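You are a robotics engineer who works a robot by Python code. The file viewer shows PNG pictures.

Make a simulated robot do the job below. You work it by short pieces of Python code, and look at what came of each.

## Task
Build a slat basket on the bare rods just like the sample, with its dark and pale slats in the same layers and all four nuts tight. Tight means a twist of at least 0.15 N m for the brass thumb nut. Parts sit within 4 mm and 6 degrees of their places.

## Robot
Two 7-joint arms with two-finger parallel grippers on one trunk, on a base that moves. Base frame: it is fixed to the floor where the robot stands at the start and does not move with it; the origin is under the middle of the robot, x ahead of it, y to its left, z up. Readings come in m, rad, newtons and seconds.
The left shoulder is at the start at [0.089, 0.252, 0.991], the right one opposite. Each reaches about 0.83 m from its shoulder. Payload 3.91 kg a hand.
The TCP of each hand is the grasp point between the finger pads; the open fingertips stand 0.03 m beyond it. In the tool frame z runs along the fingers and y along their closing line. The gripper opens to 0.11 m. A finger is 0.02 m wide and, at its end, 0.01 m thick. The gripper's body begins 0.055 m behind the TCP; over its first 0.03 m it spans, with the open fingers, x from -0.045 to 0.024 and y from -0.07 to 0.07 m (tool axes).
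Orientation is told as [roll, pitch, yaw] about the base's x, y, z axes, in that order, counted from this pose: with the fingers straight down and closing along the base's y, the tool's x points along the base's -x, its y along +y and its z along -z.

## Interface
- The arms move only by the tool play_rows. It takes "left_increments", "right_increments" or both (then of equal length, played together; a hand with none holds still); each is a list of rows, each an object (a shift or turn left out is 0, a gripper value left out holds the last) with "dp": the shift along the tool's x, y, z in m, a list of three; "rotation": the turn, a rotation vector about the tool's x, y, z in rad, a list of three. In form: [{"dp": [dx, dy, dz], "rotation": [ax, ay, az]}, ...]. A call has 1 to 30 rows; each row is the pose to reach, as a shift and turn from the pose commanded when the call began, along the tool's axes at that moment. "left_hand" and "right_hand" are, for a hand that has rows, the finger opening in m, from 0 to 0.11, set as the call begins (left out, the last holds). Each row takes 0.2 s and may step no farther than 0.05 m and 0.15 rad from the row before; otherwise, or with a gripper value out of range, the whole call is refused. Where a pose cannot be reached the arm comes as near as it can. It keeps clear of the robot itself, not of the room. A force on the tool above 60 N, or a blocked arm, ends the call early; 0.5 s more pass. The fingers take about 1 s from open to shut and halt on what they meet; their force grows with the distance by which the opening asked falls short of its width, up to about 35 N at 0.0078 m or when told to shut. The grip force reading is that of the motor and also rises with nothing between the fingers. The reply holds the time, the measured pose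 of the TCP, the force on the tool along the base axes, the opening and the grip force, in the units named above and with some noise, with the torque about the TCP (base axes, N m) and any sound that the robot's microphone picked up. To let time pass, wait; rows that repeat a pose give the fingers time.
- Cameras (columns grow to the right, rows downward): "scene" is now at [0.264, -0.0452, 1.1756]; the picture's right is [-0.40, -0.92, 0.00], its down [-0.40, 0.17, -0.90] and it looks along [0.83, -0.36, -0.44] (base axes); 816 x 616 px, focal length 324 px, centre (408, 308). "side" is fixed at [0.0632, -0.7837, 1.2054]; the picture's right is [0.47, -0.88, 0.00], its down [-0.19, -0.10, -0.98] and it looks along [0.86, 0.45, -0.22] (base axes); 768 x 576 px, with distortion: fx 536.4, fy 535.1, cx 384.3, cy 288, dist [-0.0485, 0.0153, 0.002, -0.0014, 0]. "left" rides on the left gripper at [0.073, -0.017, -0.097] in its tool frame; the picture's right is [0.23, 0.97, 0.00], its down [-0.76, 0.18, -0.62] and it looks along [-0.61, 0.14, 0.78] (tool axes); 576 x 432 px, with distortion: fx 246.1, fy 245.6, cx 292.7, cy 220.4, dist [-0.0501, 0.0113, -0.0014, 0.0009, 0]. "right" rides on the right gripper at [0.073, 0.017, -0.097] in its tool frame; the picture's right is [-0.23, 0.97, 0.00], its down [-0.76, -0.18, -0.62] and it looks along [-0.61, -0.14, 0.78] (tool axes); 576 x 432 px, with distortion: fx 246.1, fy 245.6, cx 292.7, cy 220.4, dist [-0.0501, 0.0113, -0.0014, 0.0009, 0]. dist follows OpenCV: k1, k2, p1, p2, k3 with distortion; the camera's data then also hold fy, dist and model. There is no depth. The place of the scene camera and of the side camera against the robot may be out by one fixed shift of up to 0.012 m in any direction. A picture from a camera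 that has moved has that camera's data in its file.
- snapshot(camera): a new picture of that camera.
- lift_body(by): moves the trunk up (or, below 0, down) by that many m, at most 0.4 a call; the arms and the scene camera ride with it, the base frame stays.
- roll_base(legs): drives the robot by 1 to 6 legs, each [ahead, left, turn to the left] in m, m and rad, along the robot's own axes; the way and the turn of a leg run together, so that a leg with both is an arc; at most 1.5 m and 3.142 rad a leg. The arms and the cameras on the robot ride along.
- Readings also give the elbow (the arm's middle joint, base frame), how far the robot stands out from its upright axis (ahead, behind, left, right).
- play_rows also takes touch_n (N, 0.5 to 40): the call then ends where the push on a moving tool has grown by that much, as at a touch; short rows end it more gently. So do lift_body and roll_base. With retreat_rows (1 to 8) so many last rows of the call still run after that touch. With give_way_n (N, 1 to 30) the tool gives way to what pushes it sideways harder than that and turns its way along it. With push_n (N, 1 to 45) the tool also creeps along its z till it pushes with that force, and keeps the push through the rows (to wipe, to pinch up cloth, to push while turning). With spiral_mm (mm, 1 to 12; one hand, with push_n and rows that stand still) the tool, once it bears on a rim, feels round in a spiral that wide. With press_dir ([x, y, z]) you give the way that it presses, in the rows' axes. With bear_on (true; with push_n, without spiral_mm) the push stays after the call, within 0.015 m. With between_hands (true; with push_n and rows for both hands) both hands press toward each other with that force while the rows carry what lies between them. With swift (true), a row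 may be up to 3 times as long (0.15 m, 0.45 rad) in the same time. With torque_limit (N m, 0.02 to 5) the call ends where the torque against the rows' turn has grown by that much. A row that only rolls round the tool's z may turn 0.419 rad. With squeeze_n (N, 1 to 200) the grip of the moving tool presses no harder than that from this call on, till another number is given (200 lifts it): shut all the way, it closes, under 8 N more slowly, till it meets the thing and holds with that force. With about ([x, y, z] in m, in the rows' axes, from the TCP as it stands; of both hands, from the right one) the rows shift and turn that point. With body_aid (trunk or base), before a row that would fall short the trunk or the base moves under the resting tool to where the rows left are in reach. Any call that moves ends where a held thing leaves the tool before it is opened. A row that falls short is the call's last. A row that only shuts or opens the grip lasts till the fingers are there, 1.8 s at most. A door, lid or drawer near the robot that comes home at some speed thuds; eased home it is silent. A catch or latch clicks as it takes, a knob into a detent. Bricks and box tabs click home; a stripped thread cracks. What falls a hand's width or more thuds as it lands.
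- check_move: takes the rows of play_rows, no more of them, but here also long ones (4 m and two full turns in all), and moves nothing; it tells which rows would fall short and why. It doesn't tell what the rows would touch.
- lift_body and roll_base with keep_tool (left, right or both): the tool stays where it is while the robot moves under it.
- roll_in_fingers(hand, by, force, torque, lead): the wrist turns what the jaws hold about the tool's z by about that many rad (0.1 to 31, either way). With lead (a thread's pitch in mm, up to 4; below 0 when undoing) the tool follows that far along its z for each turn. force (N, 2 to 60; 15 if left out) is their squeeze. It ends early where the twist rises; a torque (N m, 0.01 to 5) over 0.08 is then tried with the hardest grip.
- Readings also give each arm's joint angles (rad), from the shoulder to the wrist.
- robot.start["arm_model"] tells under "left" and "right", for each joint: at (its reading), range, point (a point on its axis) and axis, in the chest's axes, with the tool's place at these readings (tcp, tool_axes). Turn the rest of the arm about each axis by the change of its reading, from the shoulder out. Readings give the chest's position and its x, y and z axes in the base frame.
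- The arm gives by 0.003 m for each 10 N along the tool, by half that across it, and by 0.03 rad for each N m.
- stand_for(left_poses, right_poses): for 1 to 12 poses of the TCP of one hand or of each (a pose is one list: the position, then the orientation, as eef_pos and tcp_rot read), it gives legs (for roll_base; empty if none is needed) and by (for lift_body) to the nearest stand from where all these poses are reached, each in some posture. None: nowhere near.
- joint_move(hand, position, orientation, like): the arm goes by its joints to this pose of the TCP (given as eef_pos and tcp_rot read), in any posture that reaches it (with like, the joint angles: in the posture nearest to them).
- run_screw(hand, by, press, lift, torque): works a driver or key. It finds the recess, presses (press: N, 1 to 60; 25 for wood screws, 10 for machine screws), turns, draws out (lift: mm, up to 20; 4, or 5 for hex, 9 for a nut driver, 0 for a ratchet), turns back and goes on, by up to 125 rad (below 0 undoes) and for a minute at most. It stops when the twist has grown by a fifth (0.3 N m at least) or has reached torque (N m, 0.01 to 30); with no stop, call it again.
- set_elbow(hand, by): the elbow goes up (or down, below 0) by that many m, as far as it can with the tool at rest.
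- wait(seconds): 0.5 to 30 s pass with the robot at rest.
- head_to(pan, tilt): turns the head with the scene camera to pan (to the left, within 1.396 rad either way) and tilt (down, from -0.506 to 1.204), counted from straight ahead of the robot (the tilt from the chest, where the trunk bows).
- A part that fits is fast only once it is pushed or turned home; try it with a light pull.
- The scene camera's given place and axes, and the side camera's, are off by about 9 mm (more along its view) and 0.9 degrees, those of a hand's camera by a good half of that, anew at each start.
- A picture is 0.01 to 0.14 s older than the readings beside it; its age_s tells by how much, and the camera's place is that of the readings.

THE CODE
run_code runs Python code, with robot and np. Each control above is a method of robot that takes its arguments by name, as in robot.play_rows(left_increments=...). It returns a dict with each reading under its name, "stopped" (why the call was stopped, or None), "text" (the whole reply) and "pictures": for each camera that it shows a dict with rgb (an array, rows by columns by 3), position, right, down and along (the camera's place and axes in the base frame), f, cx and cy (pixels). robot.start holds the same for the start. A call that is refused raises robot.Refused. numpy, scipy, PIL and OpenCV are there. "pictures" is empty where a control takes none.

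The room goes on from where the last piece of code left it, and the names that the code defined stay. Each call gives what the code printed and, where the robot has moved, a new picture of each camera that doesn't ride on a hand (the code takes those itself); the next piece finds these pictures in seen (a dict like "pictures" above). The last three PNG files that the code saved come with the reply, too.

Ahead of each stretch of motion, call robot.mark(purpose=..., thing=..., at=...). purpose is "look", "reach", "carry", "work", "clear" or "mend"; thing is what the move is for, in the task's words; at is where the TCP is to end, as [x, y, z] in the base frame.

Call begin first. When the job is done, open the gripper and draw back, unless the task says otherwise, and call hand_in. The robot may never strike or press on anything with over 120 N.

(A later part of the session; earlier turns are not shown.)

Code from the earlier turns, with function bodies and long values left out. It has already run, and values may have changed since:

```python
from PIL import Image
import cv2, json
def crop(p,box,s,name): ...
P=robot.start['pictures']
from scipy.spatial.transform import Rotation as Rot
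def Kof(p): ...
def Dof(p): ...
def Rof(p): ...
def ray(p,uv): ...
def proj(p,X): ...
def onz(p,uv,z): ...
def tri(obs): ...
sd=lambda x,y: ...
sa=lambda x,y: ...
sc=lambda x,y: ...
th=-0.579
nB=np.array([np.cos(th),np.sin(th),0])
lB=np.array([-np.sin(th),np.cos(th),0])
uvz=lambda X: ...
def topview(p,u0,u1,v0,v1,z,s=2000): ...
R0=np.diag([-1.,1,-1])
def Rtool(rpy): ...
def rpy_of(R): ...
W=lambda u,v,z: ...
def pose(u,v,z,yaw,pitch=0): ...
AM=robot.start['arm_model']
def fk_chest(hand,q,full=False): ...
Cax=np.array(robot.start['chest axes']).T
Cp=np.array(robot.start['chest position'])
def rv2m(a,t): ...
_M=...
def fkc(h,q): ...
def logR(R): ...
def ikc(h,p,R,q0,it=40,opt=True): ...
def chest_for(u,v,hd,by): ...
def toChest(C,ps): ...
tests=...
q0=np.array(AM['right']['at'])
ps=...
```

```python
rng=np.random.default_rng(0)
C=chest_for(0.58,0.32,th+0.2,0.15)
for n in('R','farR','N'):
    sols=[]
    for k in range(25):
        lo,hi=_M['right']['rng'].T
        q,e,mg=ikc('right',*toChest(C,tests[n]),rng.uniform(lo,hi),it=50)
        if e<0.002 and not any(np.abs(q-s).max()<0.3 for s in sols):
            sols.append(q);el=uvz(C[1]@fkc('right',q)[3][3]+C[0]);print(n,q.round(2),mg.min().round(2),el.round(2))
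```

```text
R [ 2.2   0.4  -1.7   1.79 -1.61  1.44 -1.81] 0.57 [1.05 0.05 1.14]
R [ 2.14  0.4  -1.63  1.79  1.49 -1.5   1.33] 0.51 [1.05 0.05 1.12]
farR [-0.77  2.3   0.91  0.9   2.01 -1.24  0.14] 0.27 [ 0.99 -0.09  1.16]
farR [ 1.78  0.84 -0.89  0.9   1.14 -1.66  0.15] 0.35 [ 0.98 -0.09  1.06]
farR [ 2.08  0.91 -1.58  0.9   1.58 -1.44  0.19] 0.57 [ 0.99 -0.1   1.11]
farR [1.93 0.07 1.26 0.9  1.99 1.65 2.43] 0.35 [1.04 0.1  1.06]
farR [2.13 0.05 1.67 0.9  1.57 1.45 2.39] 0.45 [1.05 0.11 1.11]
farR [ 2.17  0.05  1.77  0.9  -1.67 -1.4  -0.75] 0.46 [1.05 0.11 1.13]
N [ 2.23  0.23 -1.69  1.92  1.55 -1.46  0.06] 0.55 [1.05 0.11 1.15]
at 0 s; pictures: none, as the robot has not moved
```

```python
qs=np.array([2.14,0.6,-1.6,1.5,1.5,-1.5,0.6])
for u in(0.58,):
  for v in(0.27,0.32,0.37,0.42):
    for dh in(0.1,0.25,0.4):
      for by in(0.12,0.2):
        C=chest_for(u,v,th+dh,by);out={}
        for n,ps in tests.items():
            q,e,mg=ikc('right',*toChest(C,ps),qs,it=30)
            out[n]=(-e*10 if e>0.002 else mg.min(),int(mg.argmin())+1)
        w=sorted(out.items(),key=lambda a:a[1][0])[:5]
        print(u,v,dh,by,[(n,round(float(a),2),j) for n,(a,j) in w])
```

```text
0.58 0.27 0.1 0.12 [('nutFL', -1.12, 2), ('farLhi', -0.29, 4), ('farL', -0.27, 4), ('Lhi', 0.04, 2), ('L', 0.07, 2)]
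0.58 0.27 0.1 0.2 [('nutFL', -0.92, 2), ('farL', -0.37, 4), ('farLhi', -0.25, 4), ('L', 0.05, 2), ('Lhi', 0.06, 2)]
0.58 0.27 0.25 0.12 [('nut', -0.19, 4), ('nutFL', 0.15, 2), ('acr', 0.19, 4), ('Lhi', 0.28, 2), ('L', 0.29, 2)]
0.58 0.27 0.25 0.2 [('nut', 0.04, 4), ('nutFL', 0.18, 2), ('acr', 0.26, 4), ('L', 0.28, 2), ('Lhi', 0.29, 2)]
0.58 0.27 0.4 0.12 [('nut', -0.76, 4), ('acr', 0.1, 4), ('nearM', 0.34, 4), ('Fhi', 0.34, 6), ('farLhi', 0.35, 6)]
0.58 0.27 0.4 0.2 [('nut', -0.35, 4), ('acr', 0.17, 4), ('nearM', 0.41, 4), ('Fhi', 0.44, 6), ('nutFL', 0.45, 2)]
0.58 0.32 0.1 0.12 [('farLhi', -0.15, 4), ('farL', -0.07, 4), ('nut', 0.05, 4), ('nutFL', 0.09, 2), ('Lhi', 0.23, 2)]
0.58 0.32 0.1 0.2 [('farL', -0.2, 4), ('farLhi', -0.05, 4), ('nutFL', 0.11, 2), ('nut', 0.12, 4), ('L', 0.23, 2)]
0.58 0.32 0.25 0.12 [('nut', -0.35, 4), ('acr', 0.23, 4), ('farLhi', 0.34, 6), ('Fhi', 0.35, 6), ('nutFL', 0.36, 2)]
0.58 0.32 0.25 0.2 [('nut', 0.01, 4), ('acr', 0.3, 4), ('nutFL', 0.37, 2), ('L', 0.44, 2), ('Fhi', 0.44, 6)]
0.58 0.32 0.4 0.12 [('nut', -0.87, 4), ('acr', 0.15, 4), ('nearM', 0.32, 4), ('Fhi', 0.34, 6), ('farLhi', 0.34, 6)]
0.58 0.32 0.4 0.2 [('nut', -0.45, 4), ('acr', 0.23, 4), ('nearM', 0.38, 4), ('Nhi', 0.4, 4), ('N', 0.42, 4)]
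0.58 0.37 0.1 0.12 [('nut', 0.04, 4), ('nutFL', 0.28, 2), ('farLhi', 0.32, 6), ('Fhi', 0.35, 6), ('Lhi', 0.38, 6)]
0.58 0.37 0.1 0.2 [('farL', -0.02, 4), ('nut', 0.11, 4), ('farR', 0.17, 4), ('nutFL', 0.3, 2), ('L', 0.39, 2)]
0.58 0.37 0.25 0.12 [('nut', -0.34, 4), ('acr', 0.3, 4), ('farLhi', 0.34, 6), ('Fhi', 0.35, 6), ('Nhi', 0.37, 6)]
0.58 0.37 0.25 0.2 [('nut', 0.01, 4), ('acr', 0.36, 4), ('Nhi', 0.4, 4), ('N', 0.43, 4), ('Fhi', 0.45, 6)]
0.58 0.37 0.4 0.12 [('nut', -0.79, 4), ('acr', 0.24, 4), ('N', 0.25, 4), ('nearM', 0.32, 4), ('Fhi', 0.33, 6)]
0.58 0.37 0.4 0.2 [('nut', -0.36, 4), ('Nhi', 0.26, 4), ('N', 0.28, 4), ('acr', 0.31, 4), ('nearM', 0.38, 4)]
0.58 0.42 0.1 0.12 [('farR', -0.11, 4), ('nut', 0.06, 4), ('farLhi', 0.33, 6), ('Fhi', 0.35, 6), ('Nhi', 0.37, 6)]
0.58 0.42 0.1 0.2 [('farR', -0.2, 4), ('nut', 0.13, 4), ('Nhi', 0.42, 4), ('farL', 0.43, 4), ('farLhi', 0.44, 6)]
0.58 0.42 0.25 0.12 [('nut', -0.18, 4), ('N', 0.27, 4), ('Fhi', 0.34, 6), ('farLhi', 0.34, 6), ('Nhi', 0.35, 6)]
0.58 0.42 0.25 0.2 [('nut', 0.04, 4), ('Nhi', 0.28, 4), ('N', 0.3, 4), ('farR', 0.42, 4), ('Fhi', 0.44, 6)]
0.58 0.42 0.4 0.12 [('nut', -0.51, 4), ('N', 0.12, 4), ('Nhi', 0.22, 4), ('R', 0.3, 4), ('Fhi', 0.31, 6)]
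0.58 0.42 0.4 0.2 [('nut', -0.09, 4), ('Nhi', 0.14, 4), ('N', 0.16, 4), ('R', 0.35, 4), ('nearM', 0.41, 4)]
at 0 s; pictures: none, as the robot has not moved
```

```python
LOG=[]
def keep(r,tag=''):
    global last
    last=r;LOG.append((tag,{k:v for k,v in r.items() if k not in('pictures',)}));return r
def brief(r,h='right'):
    print('t',r['clock'],'stop:',r['stopped'],'| uvz',uvz(np.array(r[h+'_eef_pos'])),'rot',np.array(r[h+'_tcp_rot']),'F',r[h+'_force'],'M',r[h+'_moment'],'w',r[h+'_gripper_width'],r[h+'_grasp_force'],'q',r[h+'_joint angles'])
robot.mark(purpose='reach',thing='slats in the tray',at=list(map(float,W(1.05,0.05,1.10))))
r=keep(robot.lift_body(by=0.19));print(r['text'])
```

```text
clock: 2.9
left_eef_pos: [0.4911, -0.002, 1.252]
left_tcp_rot: [-0.001, 0.001, 0.001]
left_force: [-0.3, 0.3, 0.0]
left_moment: [-0.01, 0.02, 0.01]
left_gripper_width: 0.11
left_grasp_force: 0.0
left_joint angles: [2.327, 0.054, -1.26, 1.131, -1.354, 2.012, -1.957]
left_elbow: [0.3623, 0.2418, 1.3077]
right_eef_pos: [0.3465, -0.323, 1.2178]
right_tcp_rot: [-0.001, 0.001, 0.0]
right_force: [-0.1, -0.6, 0.4]
right_moment: [0.01, -0.01, 0.0]
right_gripper_width: 0.1101
right_grasp_force: 0.0
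right_joint angles: [0.332, 2.265, 0.476, 2.066, 2.353, -1.529, 0.674]
right_elbow: [0.0928, -0.4995, 1.4001]
trunk travel left (down, up): [-0.44, 0.074]
robot x, y, heading: [0.0031, 0.0019, -0.004]
stands out: [0.54, 0.28, 0.317, 0.58]
chest position: [0.0346, -0.0002, 1.1857]
chest axes: [[0.9246, 0.0001, -0.381], [0.0, 1.0, 0.0001], [0.381, -0.0001, 0.9246]]
head pan, tilt: [-0.407, 0.452]
at 3 s; pictures: scene, side
```

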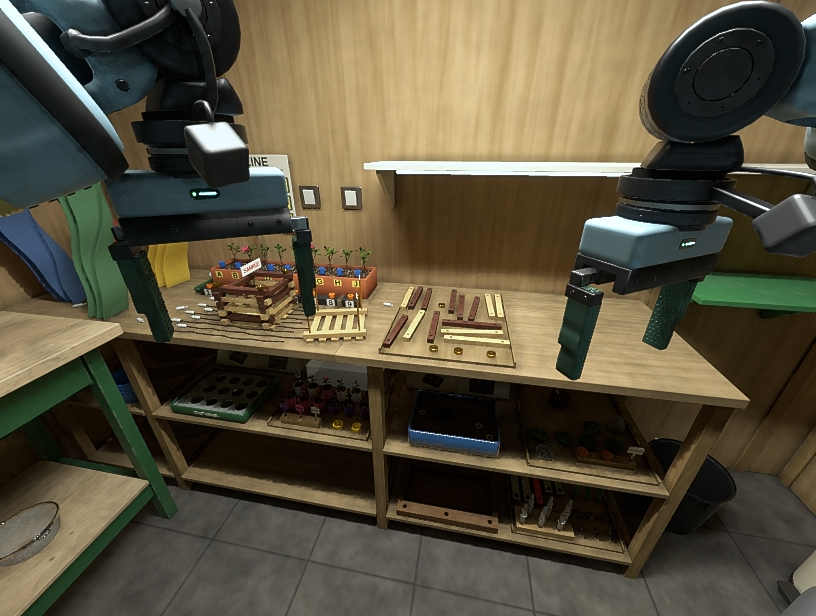

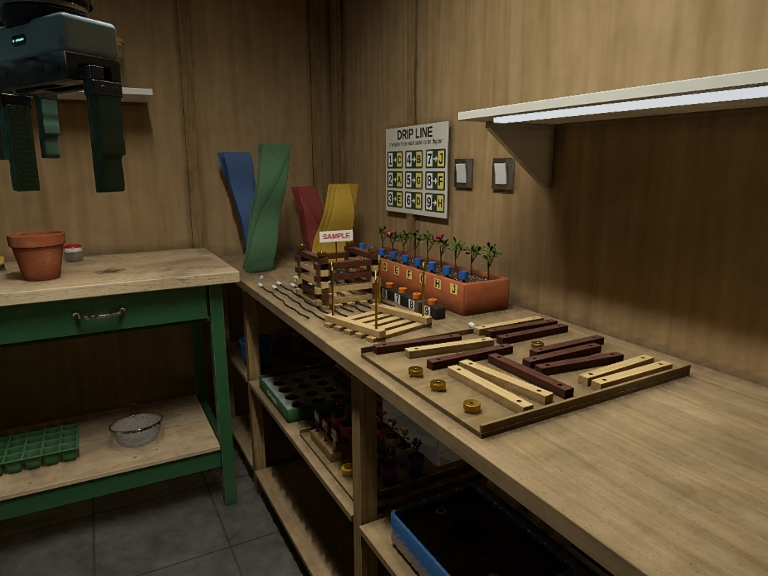

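```python
SV={'scene0':P['scene'],'side0':P['side'],'scene1':seen['scene']}
Cax1=np.array(last['chest axes']).T
def chest_for(u,v,hd):
    Rz=Rot.from_euler('z',hd).as_matrix()
    return W(u,v,0)+Rz@np.array([0.0315,0,1.1857]),Rz@Cax1
qs=np.array([1.9,0.6,-1.6,1.5,1.5,-1.5,0.6])
for u in(0.59,):
  for v in(0.30,0.34,0.38):
    for dh in(0.2,0.28,0.36,0.44):
        C=chest_for(u,v,th+dh);out={}
        for n,ps in tests.items():
            q,e,mg=ikc('right',*toChest(C,ps),qs,it=30)
            out[n]=(-e*10 if e>0.002 else min(mg.min(),q[3]-0.35),int(mg.argmin())+1)
        w=sorted(out.items(),key=lambda a:a[1][0])[:6]
        print(u,v,dh,[(n,round(float(a),2),j) for n,(a,j) in w])
crop(seen['scene'],(190,230,390,350),6,'a.png')
```

```text
0.59 0.3 0.2 [('farL', -0.24, 4), ('farLhi', -0.17, 4), ('nut', 0.12, 4), ('nutFL', 0.13, 2), ('L', 0.28, 2), ('Lhi', 0.28, 2)]
0.59 0.3 0.28 [('farL', -0.09, 4), ('nut', 0.06, 4), ('farLhi', 0.16, 6), ('nutFL', 0.28, 2), ('acr', 0.32, 4), ('L', 0.39, 2)]
0.59 0.3 0.36 [('nut', -0.02, 4), ('acr', 0.27, 4), ('farL', 0.34, 6), ('nutFL', 0.42, 2), ('farLhi', 0.44, 6), ('Fhi', 0.45, 6)]
0.59 0.3 0.44 [('nut', -0.3, 4), ('acr', 0.22, 4), ('nearM', 0.43, 4), ('farLhi', 0.45, 6), ('Fhi', 0.46, 6), ('nutFL', 0.48, 6)]
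0.59 0.34 0.2 [('farLhi', -0.15, 4), ('farL', -0.1, 4), ('nut', 0.1, 4), ('farR', 0.15, 4), ('nutFL', 0.3, 2), ('L', 0.41, 2)]
0.59 0.34 0.28 [('nut', 0.04, 4), ('farL', 0.22, 4), ('farLhi', 0.34, 6), ('acr', 0.36, 4), ('farR', 0.37, 6), ('nutFL', 0.43, 2)]
0.59 0.34 0.36 [('nut', -0.07, 4), ('acr', 0.31, 4), ('farLhi', 0.45, 6), ('Fhi', 0.46, 6), ('farL', 0.46, 6), ('nearM', 0.48, 4)]
0.59 0.34 0.44 [('nut', -0.32, 4), ('acr', 0.27, 4), ('Nhi', 0.41, 4), ('N', 0.41, 4), ('nearM', 0.42, 4), ('farLhi', 0.45, 6)]
0.59 0.38 0.2 [('farL', -0.07, 4), ('farR', -0.04, 4), ('nut', 0.1, 4), ('farLhi', 0.17, 6), ('nutFL', 0.44, 2), ('Fhi', 0.46, 6)]
0.59 0.38 0.28 [('nut', 0.05, 4), ('farR', 0.18, 4), ('farL', 0.34, 6), ('acr', 0.41, 4), ('farLhi', 0.44, 6), ('Nhi', 0.45, 4)]
0.59 0.38 0.36 [('nut', 0.0, 4), ('farR', 0.36, 6), ('acr', 0.37, 4), ('Nhi', 0.37, 4), ('N', 0.38, 4), ('farLhi', 0.45, 6)]
0.59 0.38 0.44 [('nut', -0.24, 4), ('Nhi', 0.3, 4), ('N', 0.3, 4), ('acr', 0.34, 4), ('nearM', 0.42, 4), ('farLhi', 0.45, 6)]
at 3 s; pictures: a.png
```

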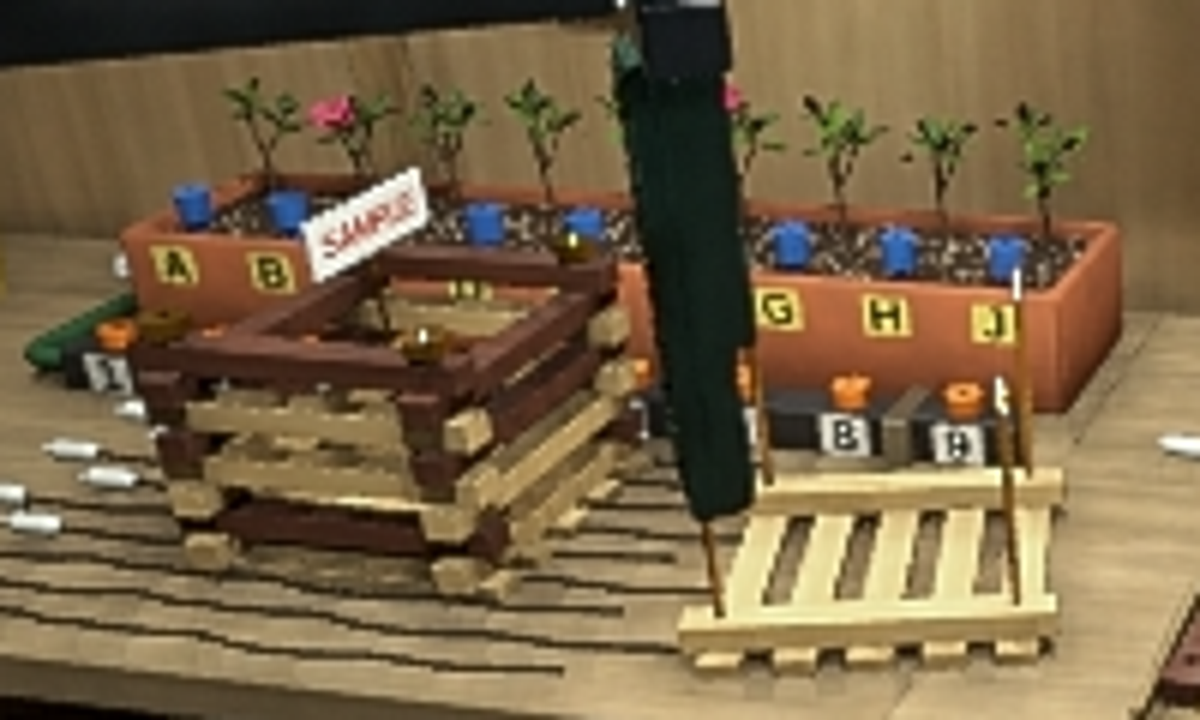

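```python
SU,SVv,SH=0.59,0.36,th+0.33
C=chest_for(SU,SVv,SH)
tgt=pose(1.04,0.05,1.10,0)
qR,e,mg=ikc('right',*toChest(C,tgt),qs,it=60);print(qR,e,mg.min())
Cn=(np.array(last['chest position']),Cax1)
p,R=fkc('right',qR)[:2];pR=Cn[1]@p+Cn[0];oR=rpy_of(Cn[1]@R);print(pR,oR)
qL,e,mg=ikc('left',*toChest(Cn,[0.27,0.38,1.14,0,0,0]),np.array(last['left_joint angles']),it=60);print(qL,e,mg.min(),Cn[1]@fkc('left',qL)[3][3]+Cn[0])
robot.mark(purpose='clear',thing='left hand, out of the way of the basket',at=[0.27,0.38,1.14])
r=keep(robot.joint_move(hand='left',position=[0.27,0.38,1.14],orientation=[0,0,0],like=qL.tolist()));brief(r,'left')
robot.mark(purpose='reach',thing='slats in the tray',at=list(map(float,tgt[:3])))
r=keep(robot.joint_move(hand='right',position=pR.tolist(),orientation=[0,0,float(oR[2])],like=qR.tolist()));print(r['text'])
```

```text
[ 1.7516  1.5882 -0.9803  2.1754  1.7974 -1.879   0.9538] 3.71719961195194e-16 0.12811508600588883
[ 0.3284 -0.4393  1.1   ] [ 0.    0.   -0.33]
[ 1.8846  1.5572 -0.8787  2.3808 -1.0986  1.9806 -2.2184] 1.9681302630976077e-15 0.026519133306687648 [0.0821 0.5843 1.1951]
t 6.7 stop: None | uvz [0.0185 0.466  1.14  ] rot [-0.003 -0.001 -0.001] F [0.2, -0.7, 0.2] M [-0.02, 0.02, -0.02] w 0.11 0.1 q [1.929, 1.562, -0.941, 2.381, -1.108, 1.969, -2.229]
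clock: 10.3
left_eef_pos: [0.2709, 0.3797, 1.1403]
left_tcp_rot: [-0.003, -0.001, -0.001]
left_force: [-0.4, 0.1, -0.2]
left_moment: [-0.03, -0.03, -0.02]
left_gripper_width: 0.11
left_grasp_force: 0.0
left_joint angles: [1.937, 1.557, -0.932, 2.377, -1.098, 1.977, -2.224]
left_elbow: [0.0804, 0.5846, 1.1943]
right_eef_pos: [0.3284, -0.4386, 1.0991]
right_tcp_rot: [0.0, 0.002, -0.329]
right_force: [0.0, 0.2, -0.6]
right_moment: [-0.03, 0.0, 0.0]
right_gripper_width: 0.1101
right_grasp_force: 0.0
right_joint angles: [1.478, 1.588, -0.71, 2.173, 1.799, -1.874, 0.951]
right_elbow: [0.0785, -0.5868, 1.1917]
trunk travel left (down, up): [-0.44, 0.074]
robot x, y, heading: [0.003, 0.0019, -0.004]
stands out: [0.381, 0.28, 0.653, 0.652]
chest position: [0.0329, 0.0001, 1.1849]
chest axes: [[0.9241, 0.0, -0.3822], [0.0, 1.0, 0.0], [0.3822, 0.0, 0.9241]]
head pan, tilt: [-0.407, 0.452]
at 10 s; pictures: scene, side
```

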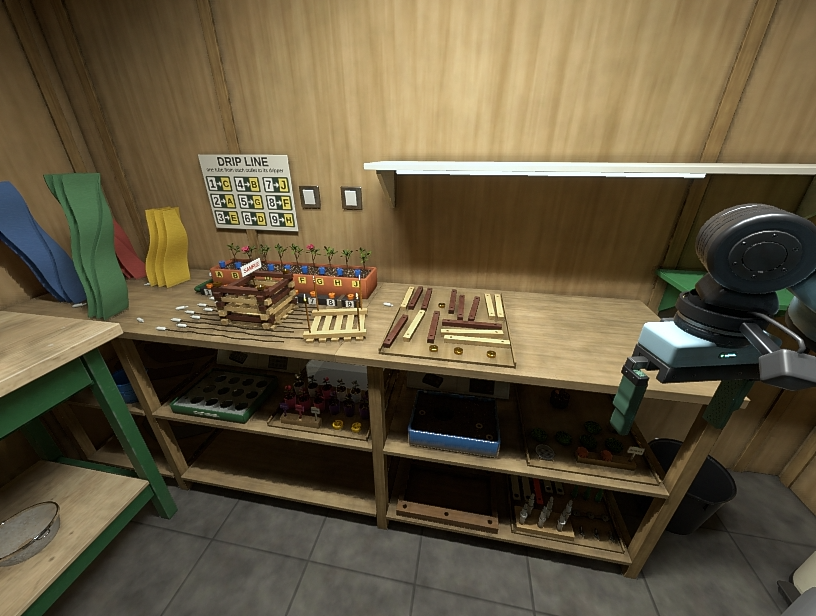

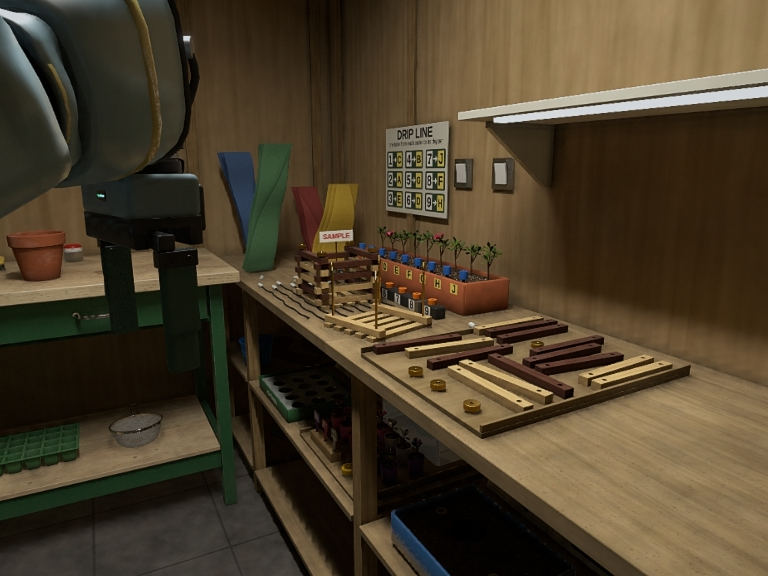

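```python
SV['scene2']=seen['scene']
x0,y0,h0=last['robot x, y, heading'];T=W(SU,SVv,0)[:2]-[x0,y0];dth=SH-h0
T=np.array([[np.cos(h0),np.sin(h0)],[-np.sin(h0),np.cos(h0)]])@T
V=np.array([[np.sin(dth),-(1-np.cos(dth))],[1-np.cos(dth),np.sin(dth)]])/dth
a=np.linalg.solve(V,T);print(a,dth)
r=keep(robot.roll_base(legs=[[float(a[0]),float(a[1]),float(dth)]]));print(r['text'])
b=r['robot x, y, heading'];print(uvz(np.array([b[0],b[1],0])),b[2]-th)
robot.mark(purpose='look',thing='bare rods, sample and tray',at=r['right_eef_pos'])
r=keep(robot.head_to(pan=-0.45,tilt=1.0));print(r['head pan, tilt'])
```

```text
[0.687  0.0637] -0.24499999999999994
clock: 14.2
left_eef_pos: [1.0459, 0.2759, 1.1409]
left_tcp_rot: [-0.004, -0.001, -0.258]
left_force: [0.3, 0.9, 0.1]
left_moment: [-0.01, 0.0, 0.01]
left_gripper_width: 0.11
left_grasp_force: 0.1
left_joint angles: [1.937, 1.557, -0.932, 2.377, -1.098, 1.979, -2.224]
left_elbow: [0.9178, 0.5198, 1.1951]
right_eef_pos: [0.8939, -0.5322, 1.0994]
right_tcp_rot: [0.002, -0.001, -0.586]
right_force: [-0.2, -0.1, 0.5]
right_moment: [-0.05, -0.02, 0.02]
right_gripper_width: 0.1101
right_grasp_force: 0.1
right_joint angles: [1.478, 1.588, -0.71, 2.171, 1.799, -1.874, 0.951]
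right_elbow: [0.6138, -0.6096, 1.1922]
trunk travel left (down, up): [-0.437, 0.077]
robot x, y, heading: [0.6877, -0.0254, -0.259]
stands out: [0.379, 0.28, 0.653, 0.652]
chest position: [0.7196, -0.0322, 1.1854]
chest axes: [[0.8943, -0.2345, -0.3811], [0.2537, 0.9673, 0.0001], [0.3686, -0.0968, 0.9245]]
head pan, tilt: [-0.407, 0.452]
[0.5895 0.355  0.    ] 0.31999999999999995
[-0.452, 0.998]
at 16 s; pictures: scene, side
```

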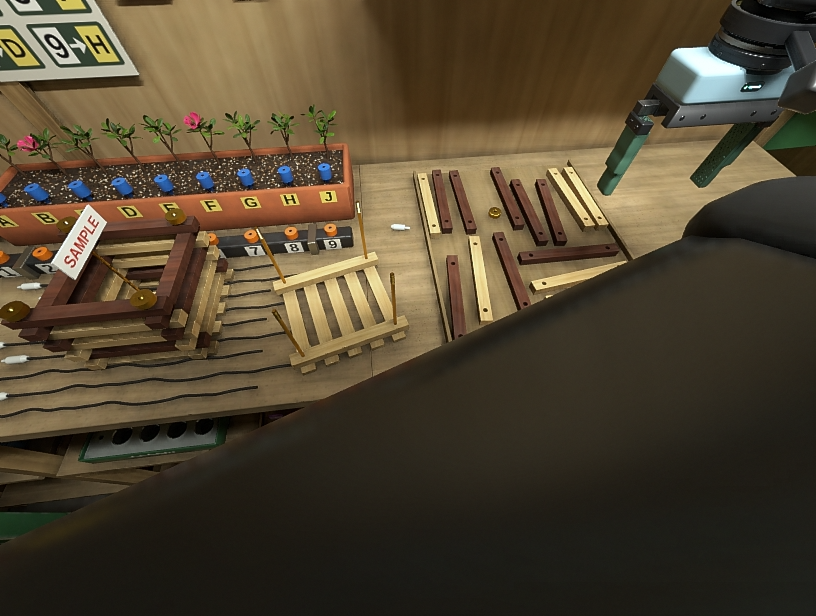

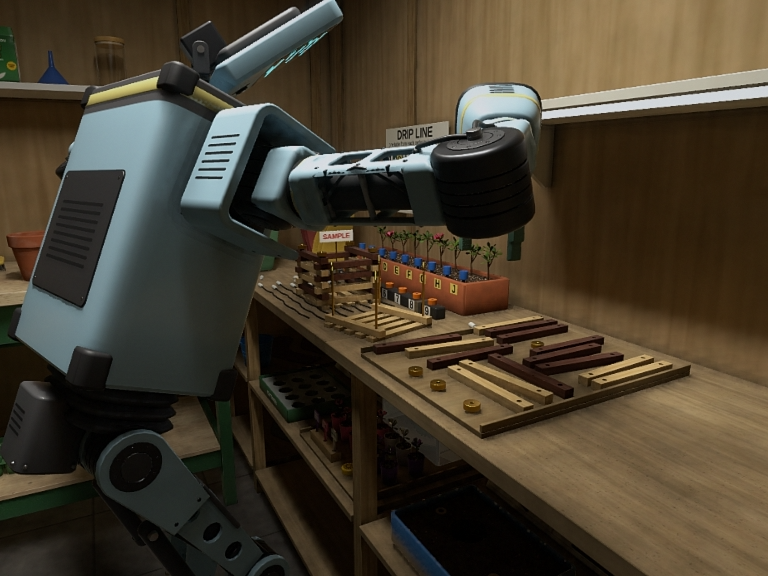

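```python
def snap(cam,tag=None):
    r=robot.snapshot(camera=cam);p=r['pictures'][cam];p=dict(p)
    for k in ('right_eef_pos','right_tcp_rot','left_eef_pos','left_tcp_rot','right_gripper_width','right_joint angles','clock'):
        if k in r:p[k]=r[k]
    if tag:SV[tag]=p
    return p
SV['scene3']=seen['scene']
r=robot.snapshot(camera='right');print(r.keys(),r['text'])
p=snap('right','r0');crop(p,(0,0,576,300),2.6,'a.png')
crop(seen['scene'],(240,185,430,385),6,'b.png')
crop(seen['scene'],(0,190,250,380),5,'c.png')
print({k:v for k,v in seen['scene'].items() if k!='rgb'})
```

```text
dict_keys(['stopped', 'text', 'taken', 'pictures']) taken
{'position': array([ 0.8428, -0.1019,  1.3202]), 'right': array([-0.6507, -0.7593,  0.    ]), 'down': array([-0.6386,  0.5473, -0.541 ]), 'along': array([ 0.4108, -0.352 , -0.841 ]), 'f': 323.7, 'cx': 408.0, 'cy': 308.0, 'age_s': 0.021}
at 16 s; pictures: a.png, b.png, c.png
```

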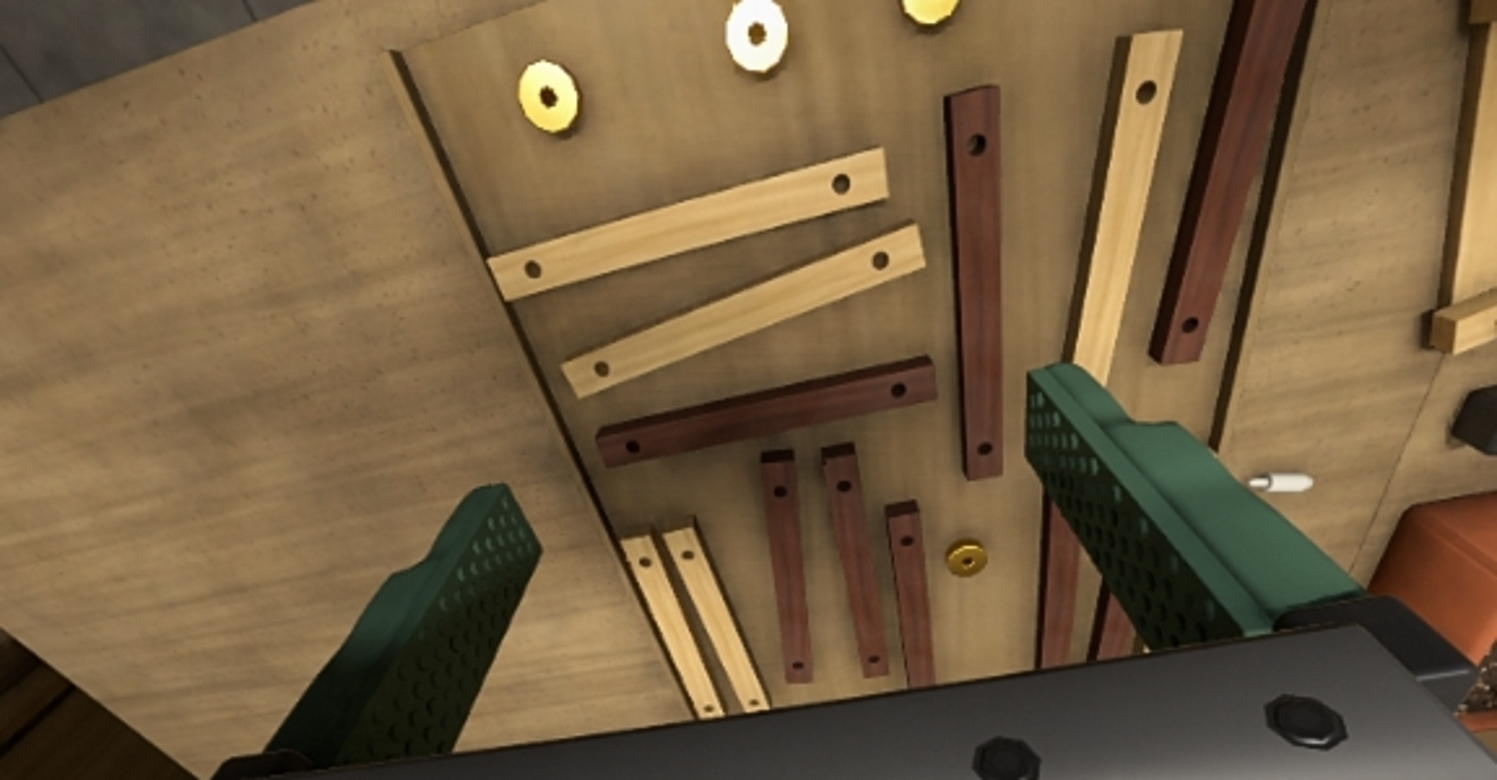

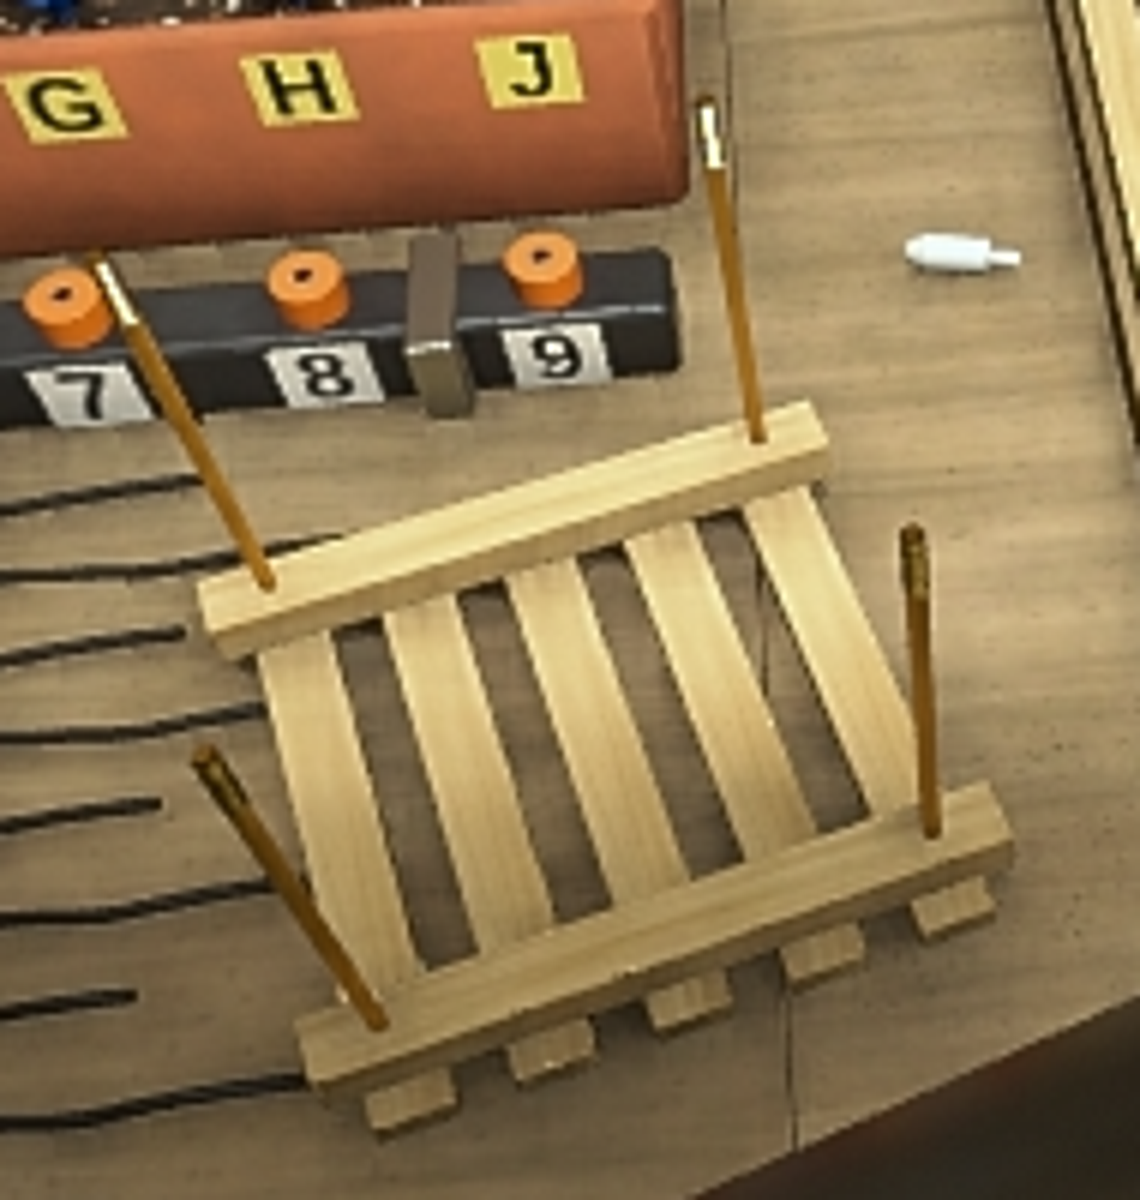

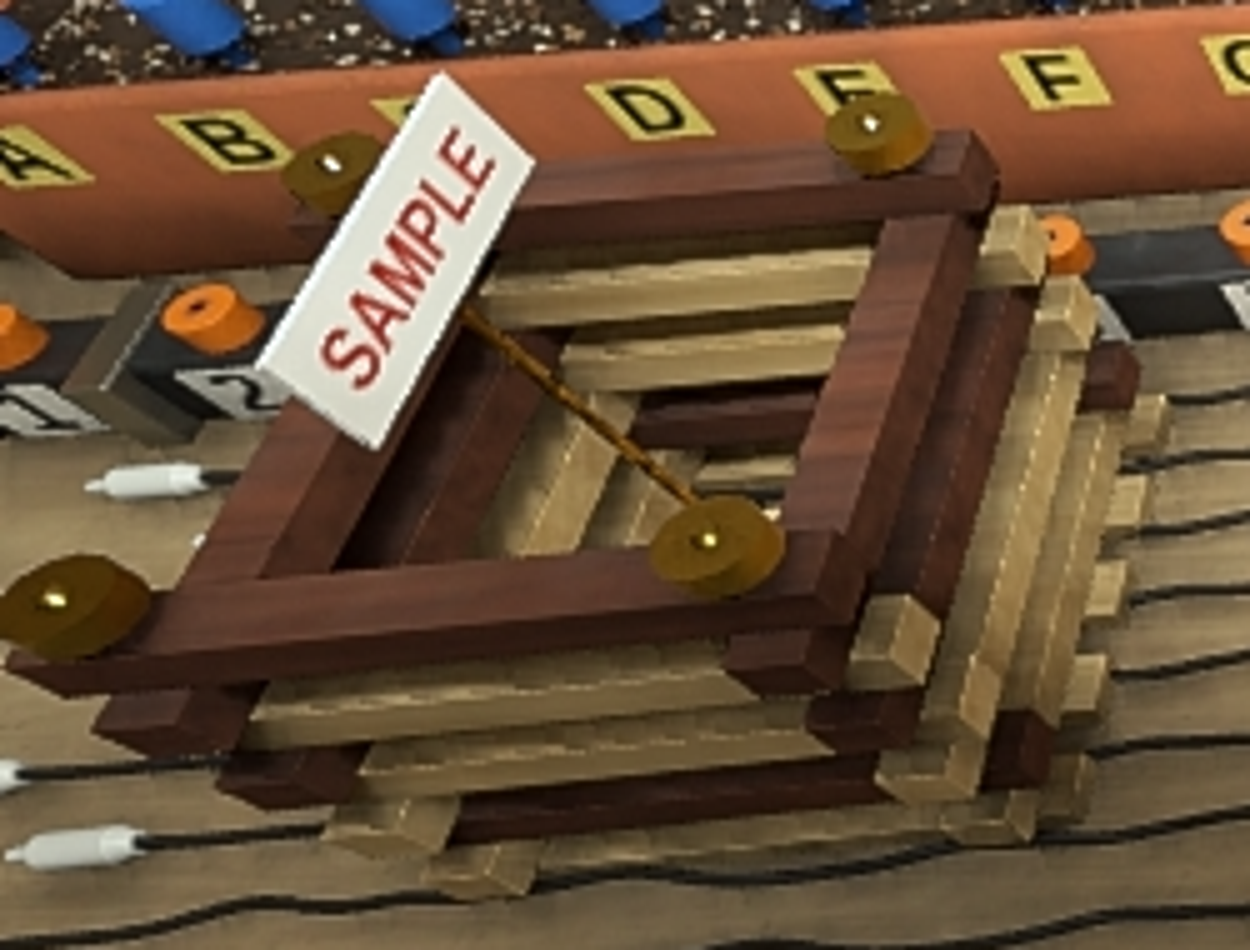

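```python
def snap(cam,tag=None):
    r=robot.snapshot(camera=cam);p=dict(r['pictures'][cam]);p['cam']=cam
    if tag:SV[tag]=p
    return p
for k in SV: SV[k]=dict(SV[k]);SV[k]['cam']='scene' if k.startswith('scene') else 'side' if k.startswith('side') else 'right'
Image.fromarray(topview(SV['r0'],0.9,1.45,-0.13,0.35,0.867,2400)).save('a.png')
Image.fromarray(topview(SV['scene3'],0.9,1.45,-0.13,0.35,0.867,2400)).save('b.png')
```

```text
at 16 s; pictures: a.png, b.png
```

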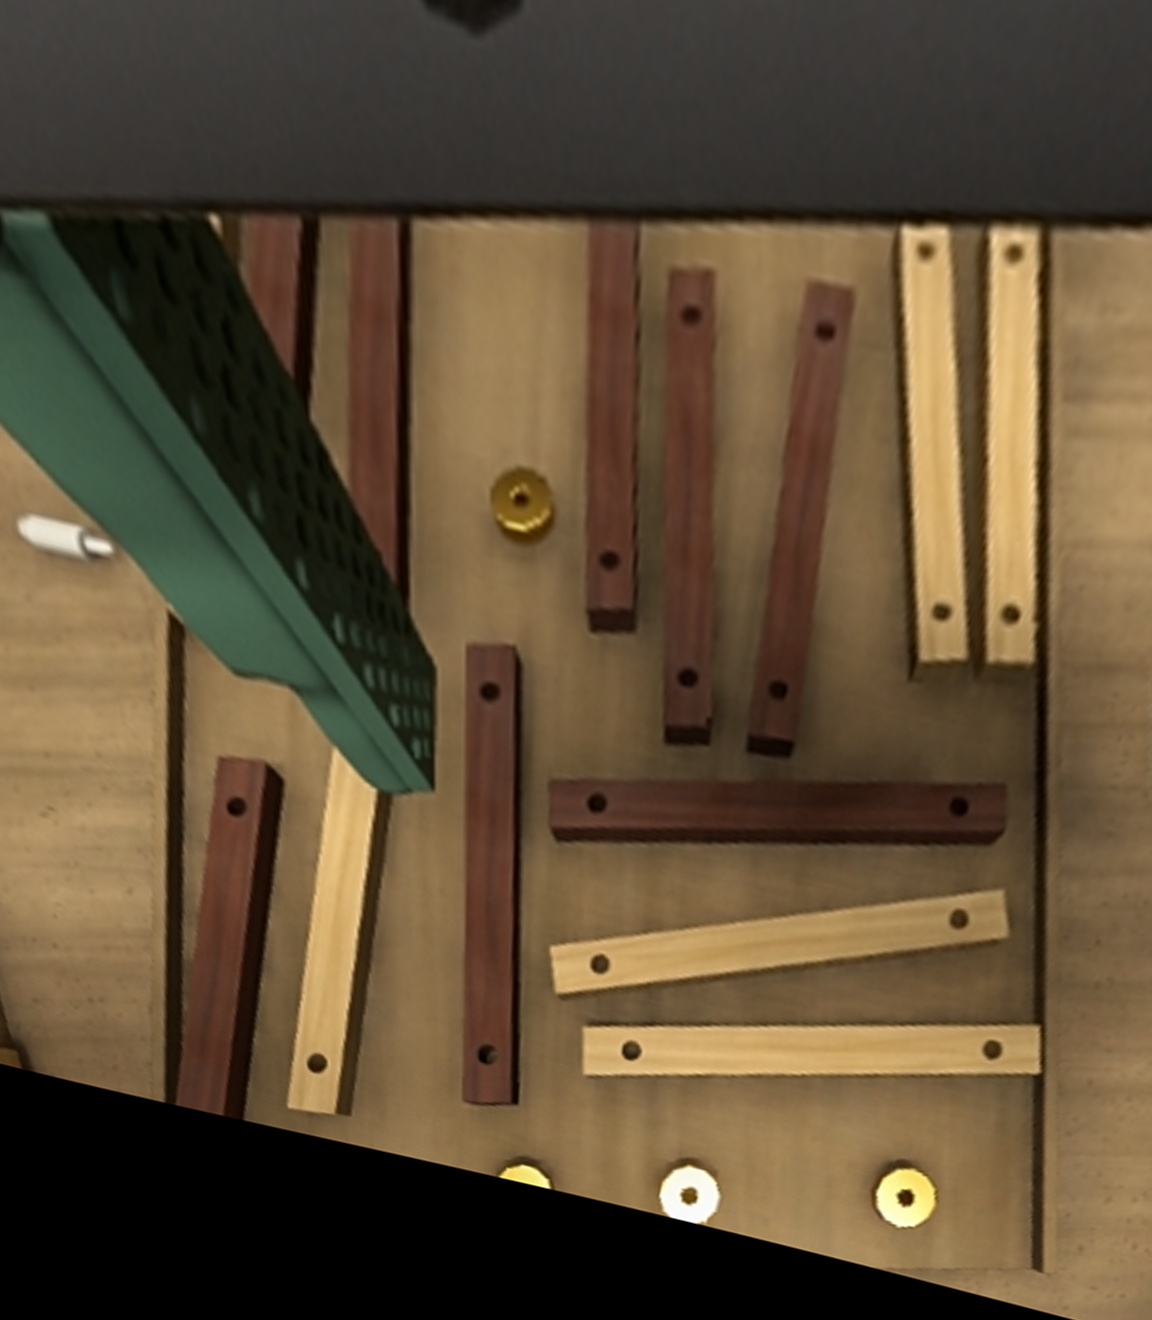

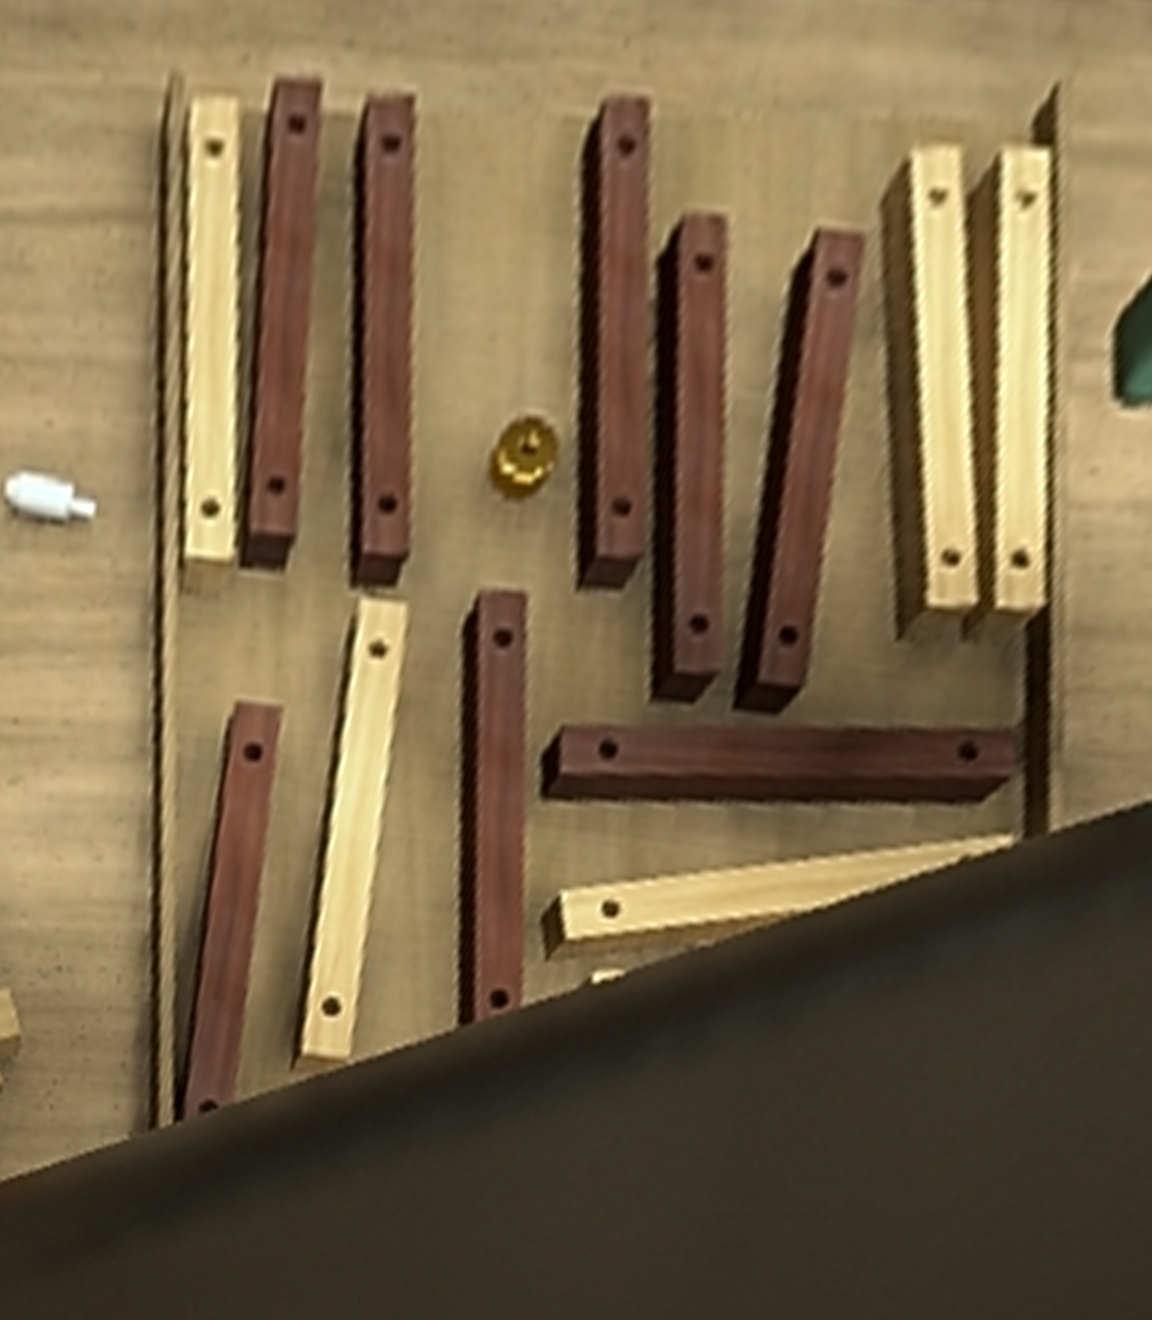

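```python
ps=[snap('right') for i in range(8)]
print(np.array([p['position'] for p in ps]).std(0),np.array([p['along'] for p in ps]).std(0),np.array([p['position'] for p in ps]).mean(0))
print(np.array([p['rgb'] for p in ps]).astype(float).std(0).mean())
Rt=Rtool(last['right_tcp_rot']);pt=np.array(last['right_eef_pos'])
print('cam in tool',Rt.T@(ps[0]['position']-pt),Rof(ps[0])@Rt)
s=robot.start;Rt=Rtool(s['right_tcp_rot']);pt=np.array(s['right_eef_pos']);p=s['pictures']['right']
print('cam in tool',Rt.T@(p['position']-pt),Rof(p)@Rt)
ps=[snap('scene') for i in range(4)]
print(np.array([p['position'] for p in ps]).std(0),np.array([p['along'] for p in ps]).std(0))
```

```text
[0. 0. 0.] [0. 0. 0.] [ 0.843  -0.4773  1.1966]
5.859780126066569
cam in tool [ 0.0747  0.0165 -0.0979] [[-0.2264  0.974   0.0003]
 [-0.7622 -0.1769 -0.6229]
 [-0.6066 -0.1412  0.7824]]
cam in tool [ 0.075   0.0167 -0.0963] [[-0.2264  0.9741 -0.0012]
 [-0.761  -0.1775 -0.624 ]
 [-0.608  -0.1404  0.7814]]
[0. 0. 0.] [0. 0. 0.]
at 16 s; pictures: none, as the robot has not moved
```

```python
from scipy.optimize import least_squares
from scipy import ndimage as ndi
def snapN(cam,tag=None,n=6):
    ps=[snap(cam) for i in range(n)];p=ps[-1]
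    use=[q for q in ps if np.abs(q['position']-p['position']).max()<2e-4]
    p['rgb']=np.clip(np.mean([q['rgb'] for q in use],0)+.5,0,255).astype('u1')
    if tag:SV[tag]=p
    return p
CAL={'right':np.zeros(6),'scene':np.zeros(6),'side':np.zeros(6),'left':np.zeros(6)};SHIFT=np.zeros(3)
def cor(p,cal=None,shift=None):
    c=CAL[p['cam']] if cal is None else cal;R=Rof(p);U,_,Vt=np.linalg.svd(R);R=U@Vt
    q=dict(p);q['position']=np.array(p['position'])+R.T@c[:3]
    if p['cam']=='scene':q['position']=q['position']+(SHIFT if shift is None else shift)
    R2=Rot.from_rotvec(c[3:]).as_matrix()@R;q['right'],q['down'],q['along']=R2
    return q
def projv(p,X):
    c=(np.asarray(X)-p['position'])@Rof(p).T
    x=c[...,0]/c[...,2];y=c[...,1]/c[...,2];k=Dof(p);r2=x*x+y*y;rad=1+k[0]*r2+k[1]*r2*r2
    xd=x*rad+2*k[2]*x*y+k[3]*(r2+2*x*x);yd=y*rad+k[2]*(r2+2*y*y)+2*k[3]*x*y
    return np.stack([xd*p['f']+p['cx'],yd*p.get('fy',p['f'])+p['cy']],-1)
def samp(p,X):
    uv=projv(p,X).astype('f4')
    return cv2.remap(p['rgb'].astype('f4'),uv[...,0],uv[...,1],cv2.INTER_CUBIC)
def patch(p,X,half=0.012,s=10000,e1=None,e2=None):
    e1=-lB if e1 is None else e1;e2=-nB if e2 is None else e2
    t=np.arange(-half,half+1e-9,1/s);A,B=np.meshgrid(t,t)
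    return samp(p,X+A[...,None]*e1+B[...,None]*e2)
def find_circle(p,X,r0=0.004,sign=1,search=0.003,dr=0.0015,e1=None,e2=None,chan=None):
    # sign 1: darker inside
    e1=-lB if e1 is None else e1;e2=-nB if e2 is None else e2
    f=(lambda im:im@np.array([.5,.35,.15],'f4')) if chan is None else chan
    X=np.array(X,float);s=5000
    if search>0:
        h=search+r0*1.6;g=np.log(np.maximum(f(patch(p,X,h,s,e1,e2)),0)+8);n=g.shape[0]//2
        m=int(r0*1.5*s);yy,xx=np.mgrid[-m:m+1,-m:m+1];rr=np.hypot(xx,yy)/s
        k=((rr>r0*1.1)&(rr<r0*1.5)).astype('f4');k/=k.sum();k2=((rr<r0*.9)&(rr>r0*.4)).astype('f4');k-=k2/k2.sum()
        c=sign*cv2.filter2D(g,-1,k);yy,xx=np.mgrid[-n:g.shape[0]-n,-n:g.shape[0]-n];c[np.hypot(xx,yy)>search*s]=-9
        j,i=np.unravel_index(c.argmax(),c.shape);X=X+(i-n)/s*e1+(j-n)/s*e2
    an=np.linspace(0,2*np.pi,48,endpoint=False);dirs=np.cos(an)[:,None]*e1+np.sin(an)[:,None]*e2
    for it in range(3):
        rs=np.linspace(r0-dr,r0+dr,61)
        g=f(samp(p,X+dirs[:,None,:]*rs[None,:,None]));d=sign*ndi.gaussian_filter1d(g,5,axis=1,order=1,mode='nearest')
        w=np.maximum(d-0.5*d.max(1,keepdims=True),0)+1e-9;re=(w*rs).sum(1)/w.sum(1)
        sol=least_squares(lambda a:a[0]*np.cos(an)+a[1]*np.sin(an)+a[2]-re*1e3,[0,0,r0*1e3],loss='soft_l1',f_scale=.15)
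        X=X+(sol.x[0]*e1+sol.x[1]*e2)*1e-3
    return X,sol.x[2],np.median(np.abs(sol.fun))
p=snapN('right','r0');p=snapN('scene','scene3');p=snapN('side','side1')
tv=lambda x,y:W(1.45-y/2400,0.35-x/2400,0.867)
g_r={'A1':(236,806),'B0':(317,1063),'C0':(487,1055),'C1':(489,691),'D0':(992,1049),'D1':(631,1050),'E0':(959,919),'E1':(600,964),'F0':(959,806),'F1':(597,803),'J0':(609,560),'K0':(688,677),'K1':(691,314),'L0':(778,690),'L1':(825,330),'M0':(941,611),'M1':(925,251),'N0':(1010,614),'N1':(1013,252)}
g_s={'A1':(254,752),'B0':(331,1006),'B1':(378,649),'C0':(499,998),'C1':(503,637),'E1':(611,909),'F0':(968,750),'F1':(608,749),'G0':(210,508),'G1':(214,147),'H0':(276,485),'H1':(297,123),'I0':(387,503),'I1':(391,142),'J0':(621,507),'J1':(626,145),'K0':(699,624),'K1':(704,263),'L0':(788,635),'L1':(836,276),'M0':(951,557),'M1':(938,196),'N0':(1019,558),'N1':(1025,197)}
OBS=[] # (picture tag, point name, uv, sigma px)
for tag,g in(('r0',g_r),('scene3',g_s)):
    for n,xy in g.items():
        X,rad,q=find_circle(SV[tag],tv(*xy),search=0.002);OBS.append((tag,n,projv(SV[tag],X),0.2))
        print(tag,n,uvz(X),round(rad,2),round(q,2))
```

```text
r0 A1 [1.114  0.2517 0.867 ] 3.94 0.05
r0 B0 [1.0071 0.2181 0.867 ] 4.06 0.05
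r0 C0 [1.0108 0.1469 0.867 ] 4.09 0.08
r0 C1 [1.1619 0.146  0.867 ] 3.97 0.09
r0 D0 [ 1.0128 -0.0633  0.867 ] 3.95 0.05
r0 D1 [1.0124 0.0871 0.867 ] 4.01 0.06
r0 E0 [ 1.0672 -0.0494  0.867 ] 3.99 0.12
r0 E1 [1.0484 0.1002 0.867 ] 3.95 0.06
r0 F0 [ 1.114  -0.0494  0.867 ] 3.82 0.03
r0 F1 [1.1155 0.1014 0.867 ] 3.97 0.08
r0 J0 [1.2166 0.0962 0.867 ] 3.91 0.08
r0 K0 [1.1677 0.0635 0.867 ] 3.98 0.1
r0 K1 [1.3187 0.0621 0.867 ] 3.94 0.04
r0 L0 [1.1626 0.026  0.867 ] 3.88 0.1
r0 L1 [1.3122 0.0062 0.867 ] 3.99 0.06
r0 M0 [ 1.1952 -0.0422  0.867 ] 3.78 0.09
r0 M1 [ 1.3457 -0.0356  0.867 ] 3.72 0.06
r0 N0 [ 1.1941 -0.071   0.867 ] 3.9 0.06
r0 N1 [ 1.3445 -0.0723  0.867 ] 3.86 0.08
scene3 A1 [1.1367 0.2448 0.867 ] 3.76 0.04
scene3 B0 [1.0307 0.2121 0.867 ] 3.83 0.1
scene3 B1 [1.1796 0.1927 0.867 ] 3.62 0.09
scene3 C0 [1.034  0.1423 0.867 ] 3.85 0.07
scene3 C1 [1.1843 0.1407 0.867 ] 3.83 0.07
scene3 E1 [1.0715 0.0958 0.867 ] 3.66 0.05
scene3 F0 [ 1.137  -0.0532  0.867 ] 3.86 0.09
scene3 F1 [1.1378 0.0968 0.867 ] 3.85 0.11
scene3 G0 [1.2384 0.2626 0.867 ] 3.76 0.08
scene3 G1 [1.3888 0.2609 0.867 ] 3.77 0.1
scene3 H0 [1.2479 0.2351 0.867 ] 3.63 0.1
scene3 H1 [1.3985 0.2266 0.867 ] 3.84 0.08
scene3 I0 [1.2401 0.1888 0.867 ] 3.84 0.07
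scene3 I1 [1.3904 0.1873 0.867 ] 3.88 0.08
scene3 J0 [1.239  0.0912 0.867 ] 3.9 0.11
scene3 J1 [1.3896 0.0894 0.867 ] 3.78 0.06
scene3 K0 [1.1902 0.0588 0.867 ] 3.81 0.1
scene3 K1 [1.3407 0.0569 0.867 ] 3.86 0.08
scene3 L0 [1.1853 0.0218 0.867 ] 3.83 0.04
scene3 L1 [1.3345 0.0018 0.867 ] 3.99 0.11
scene3 M0 [ 1.2179 -0.046   0.867 ] 3.83 0.07
scene3 M1 [ 1.3683 -0.0405  0.867 ] 3.69 0.16
scene3 N0 [ 1.2171 -0.075   0.867 ] 3.8 0.1
scene3 N1 [ 1.3676 -0.0766  0.867 ] 3.94 0.24
at 16 s; pictures: none, as the robot has not moved
```

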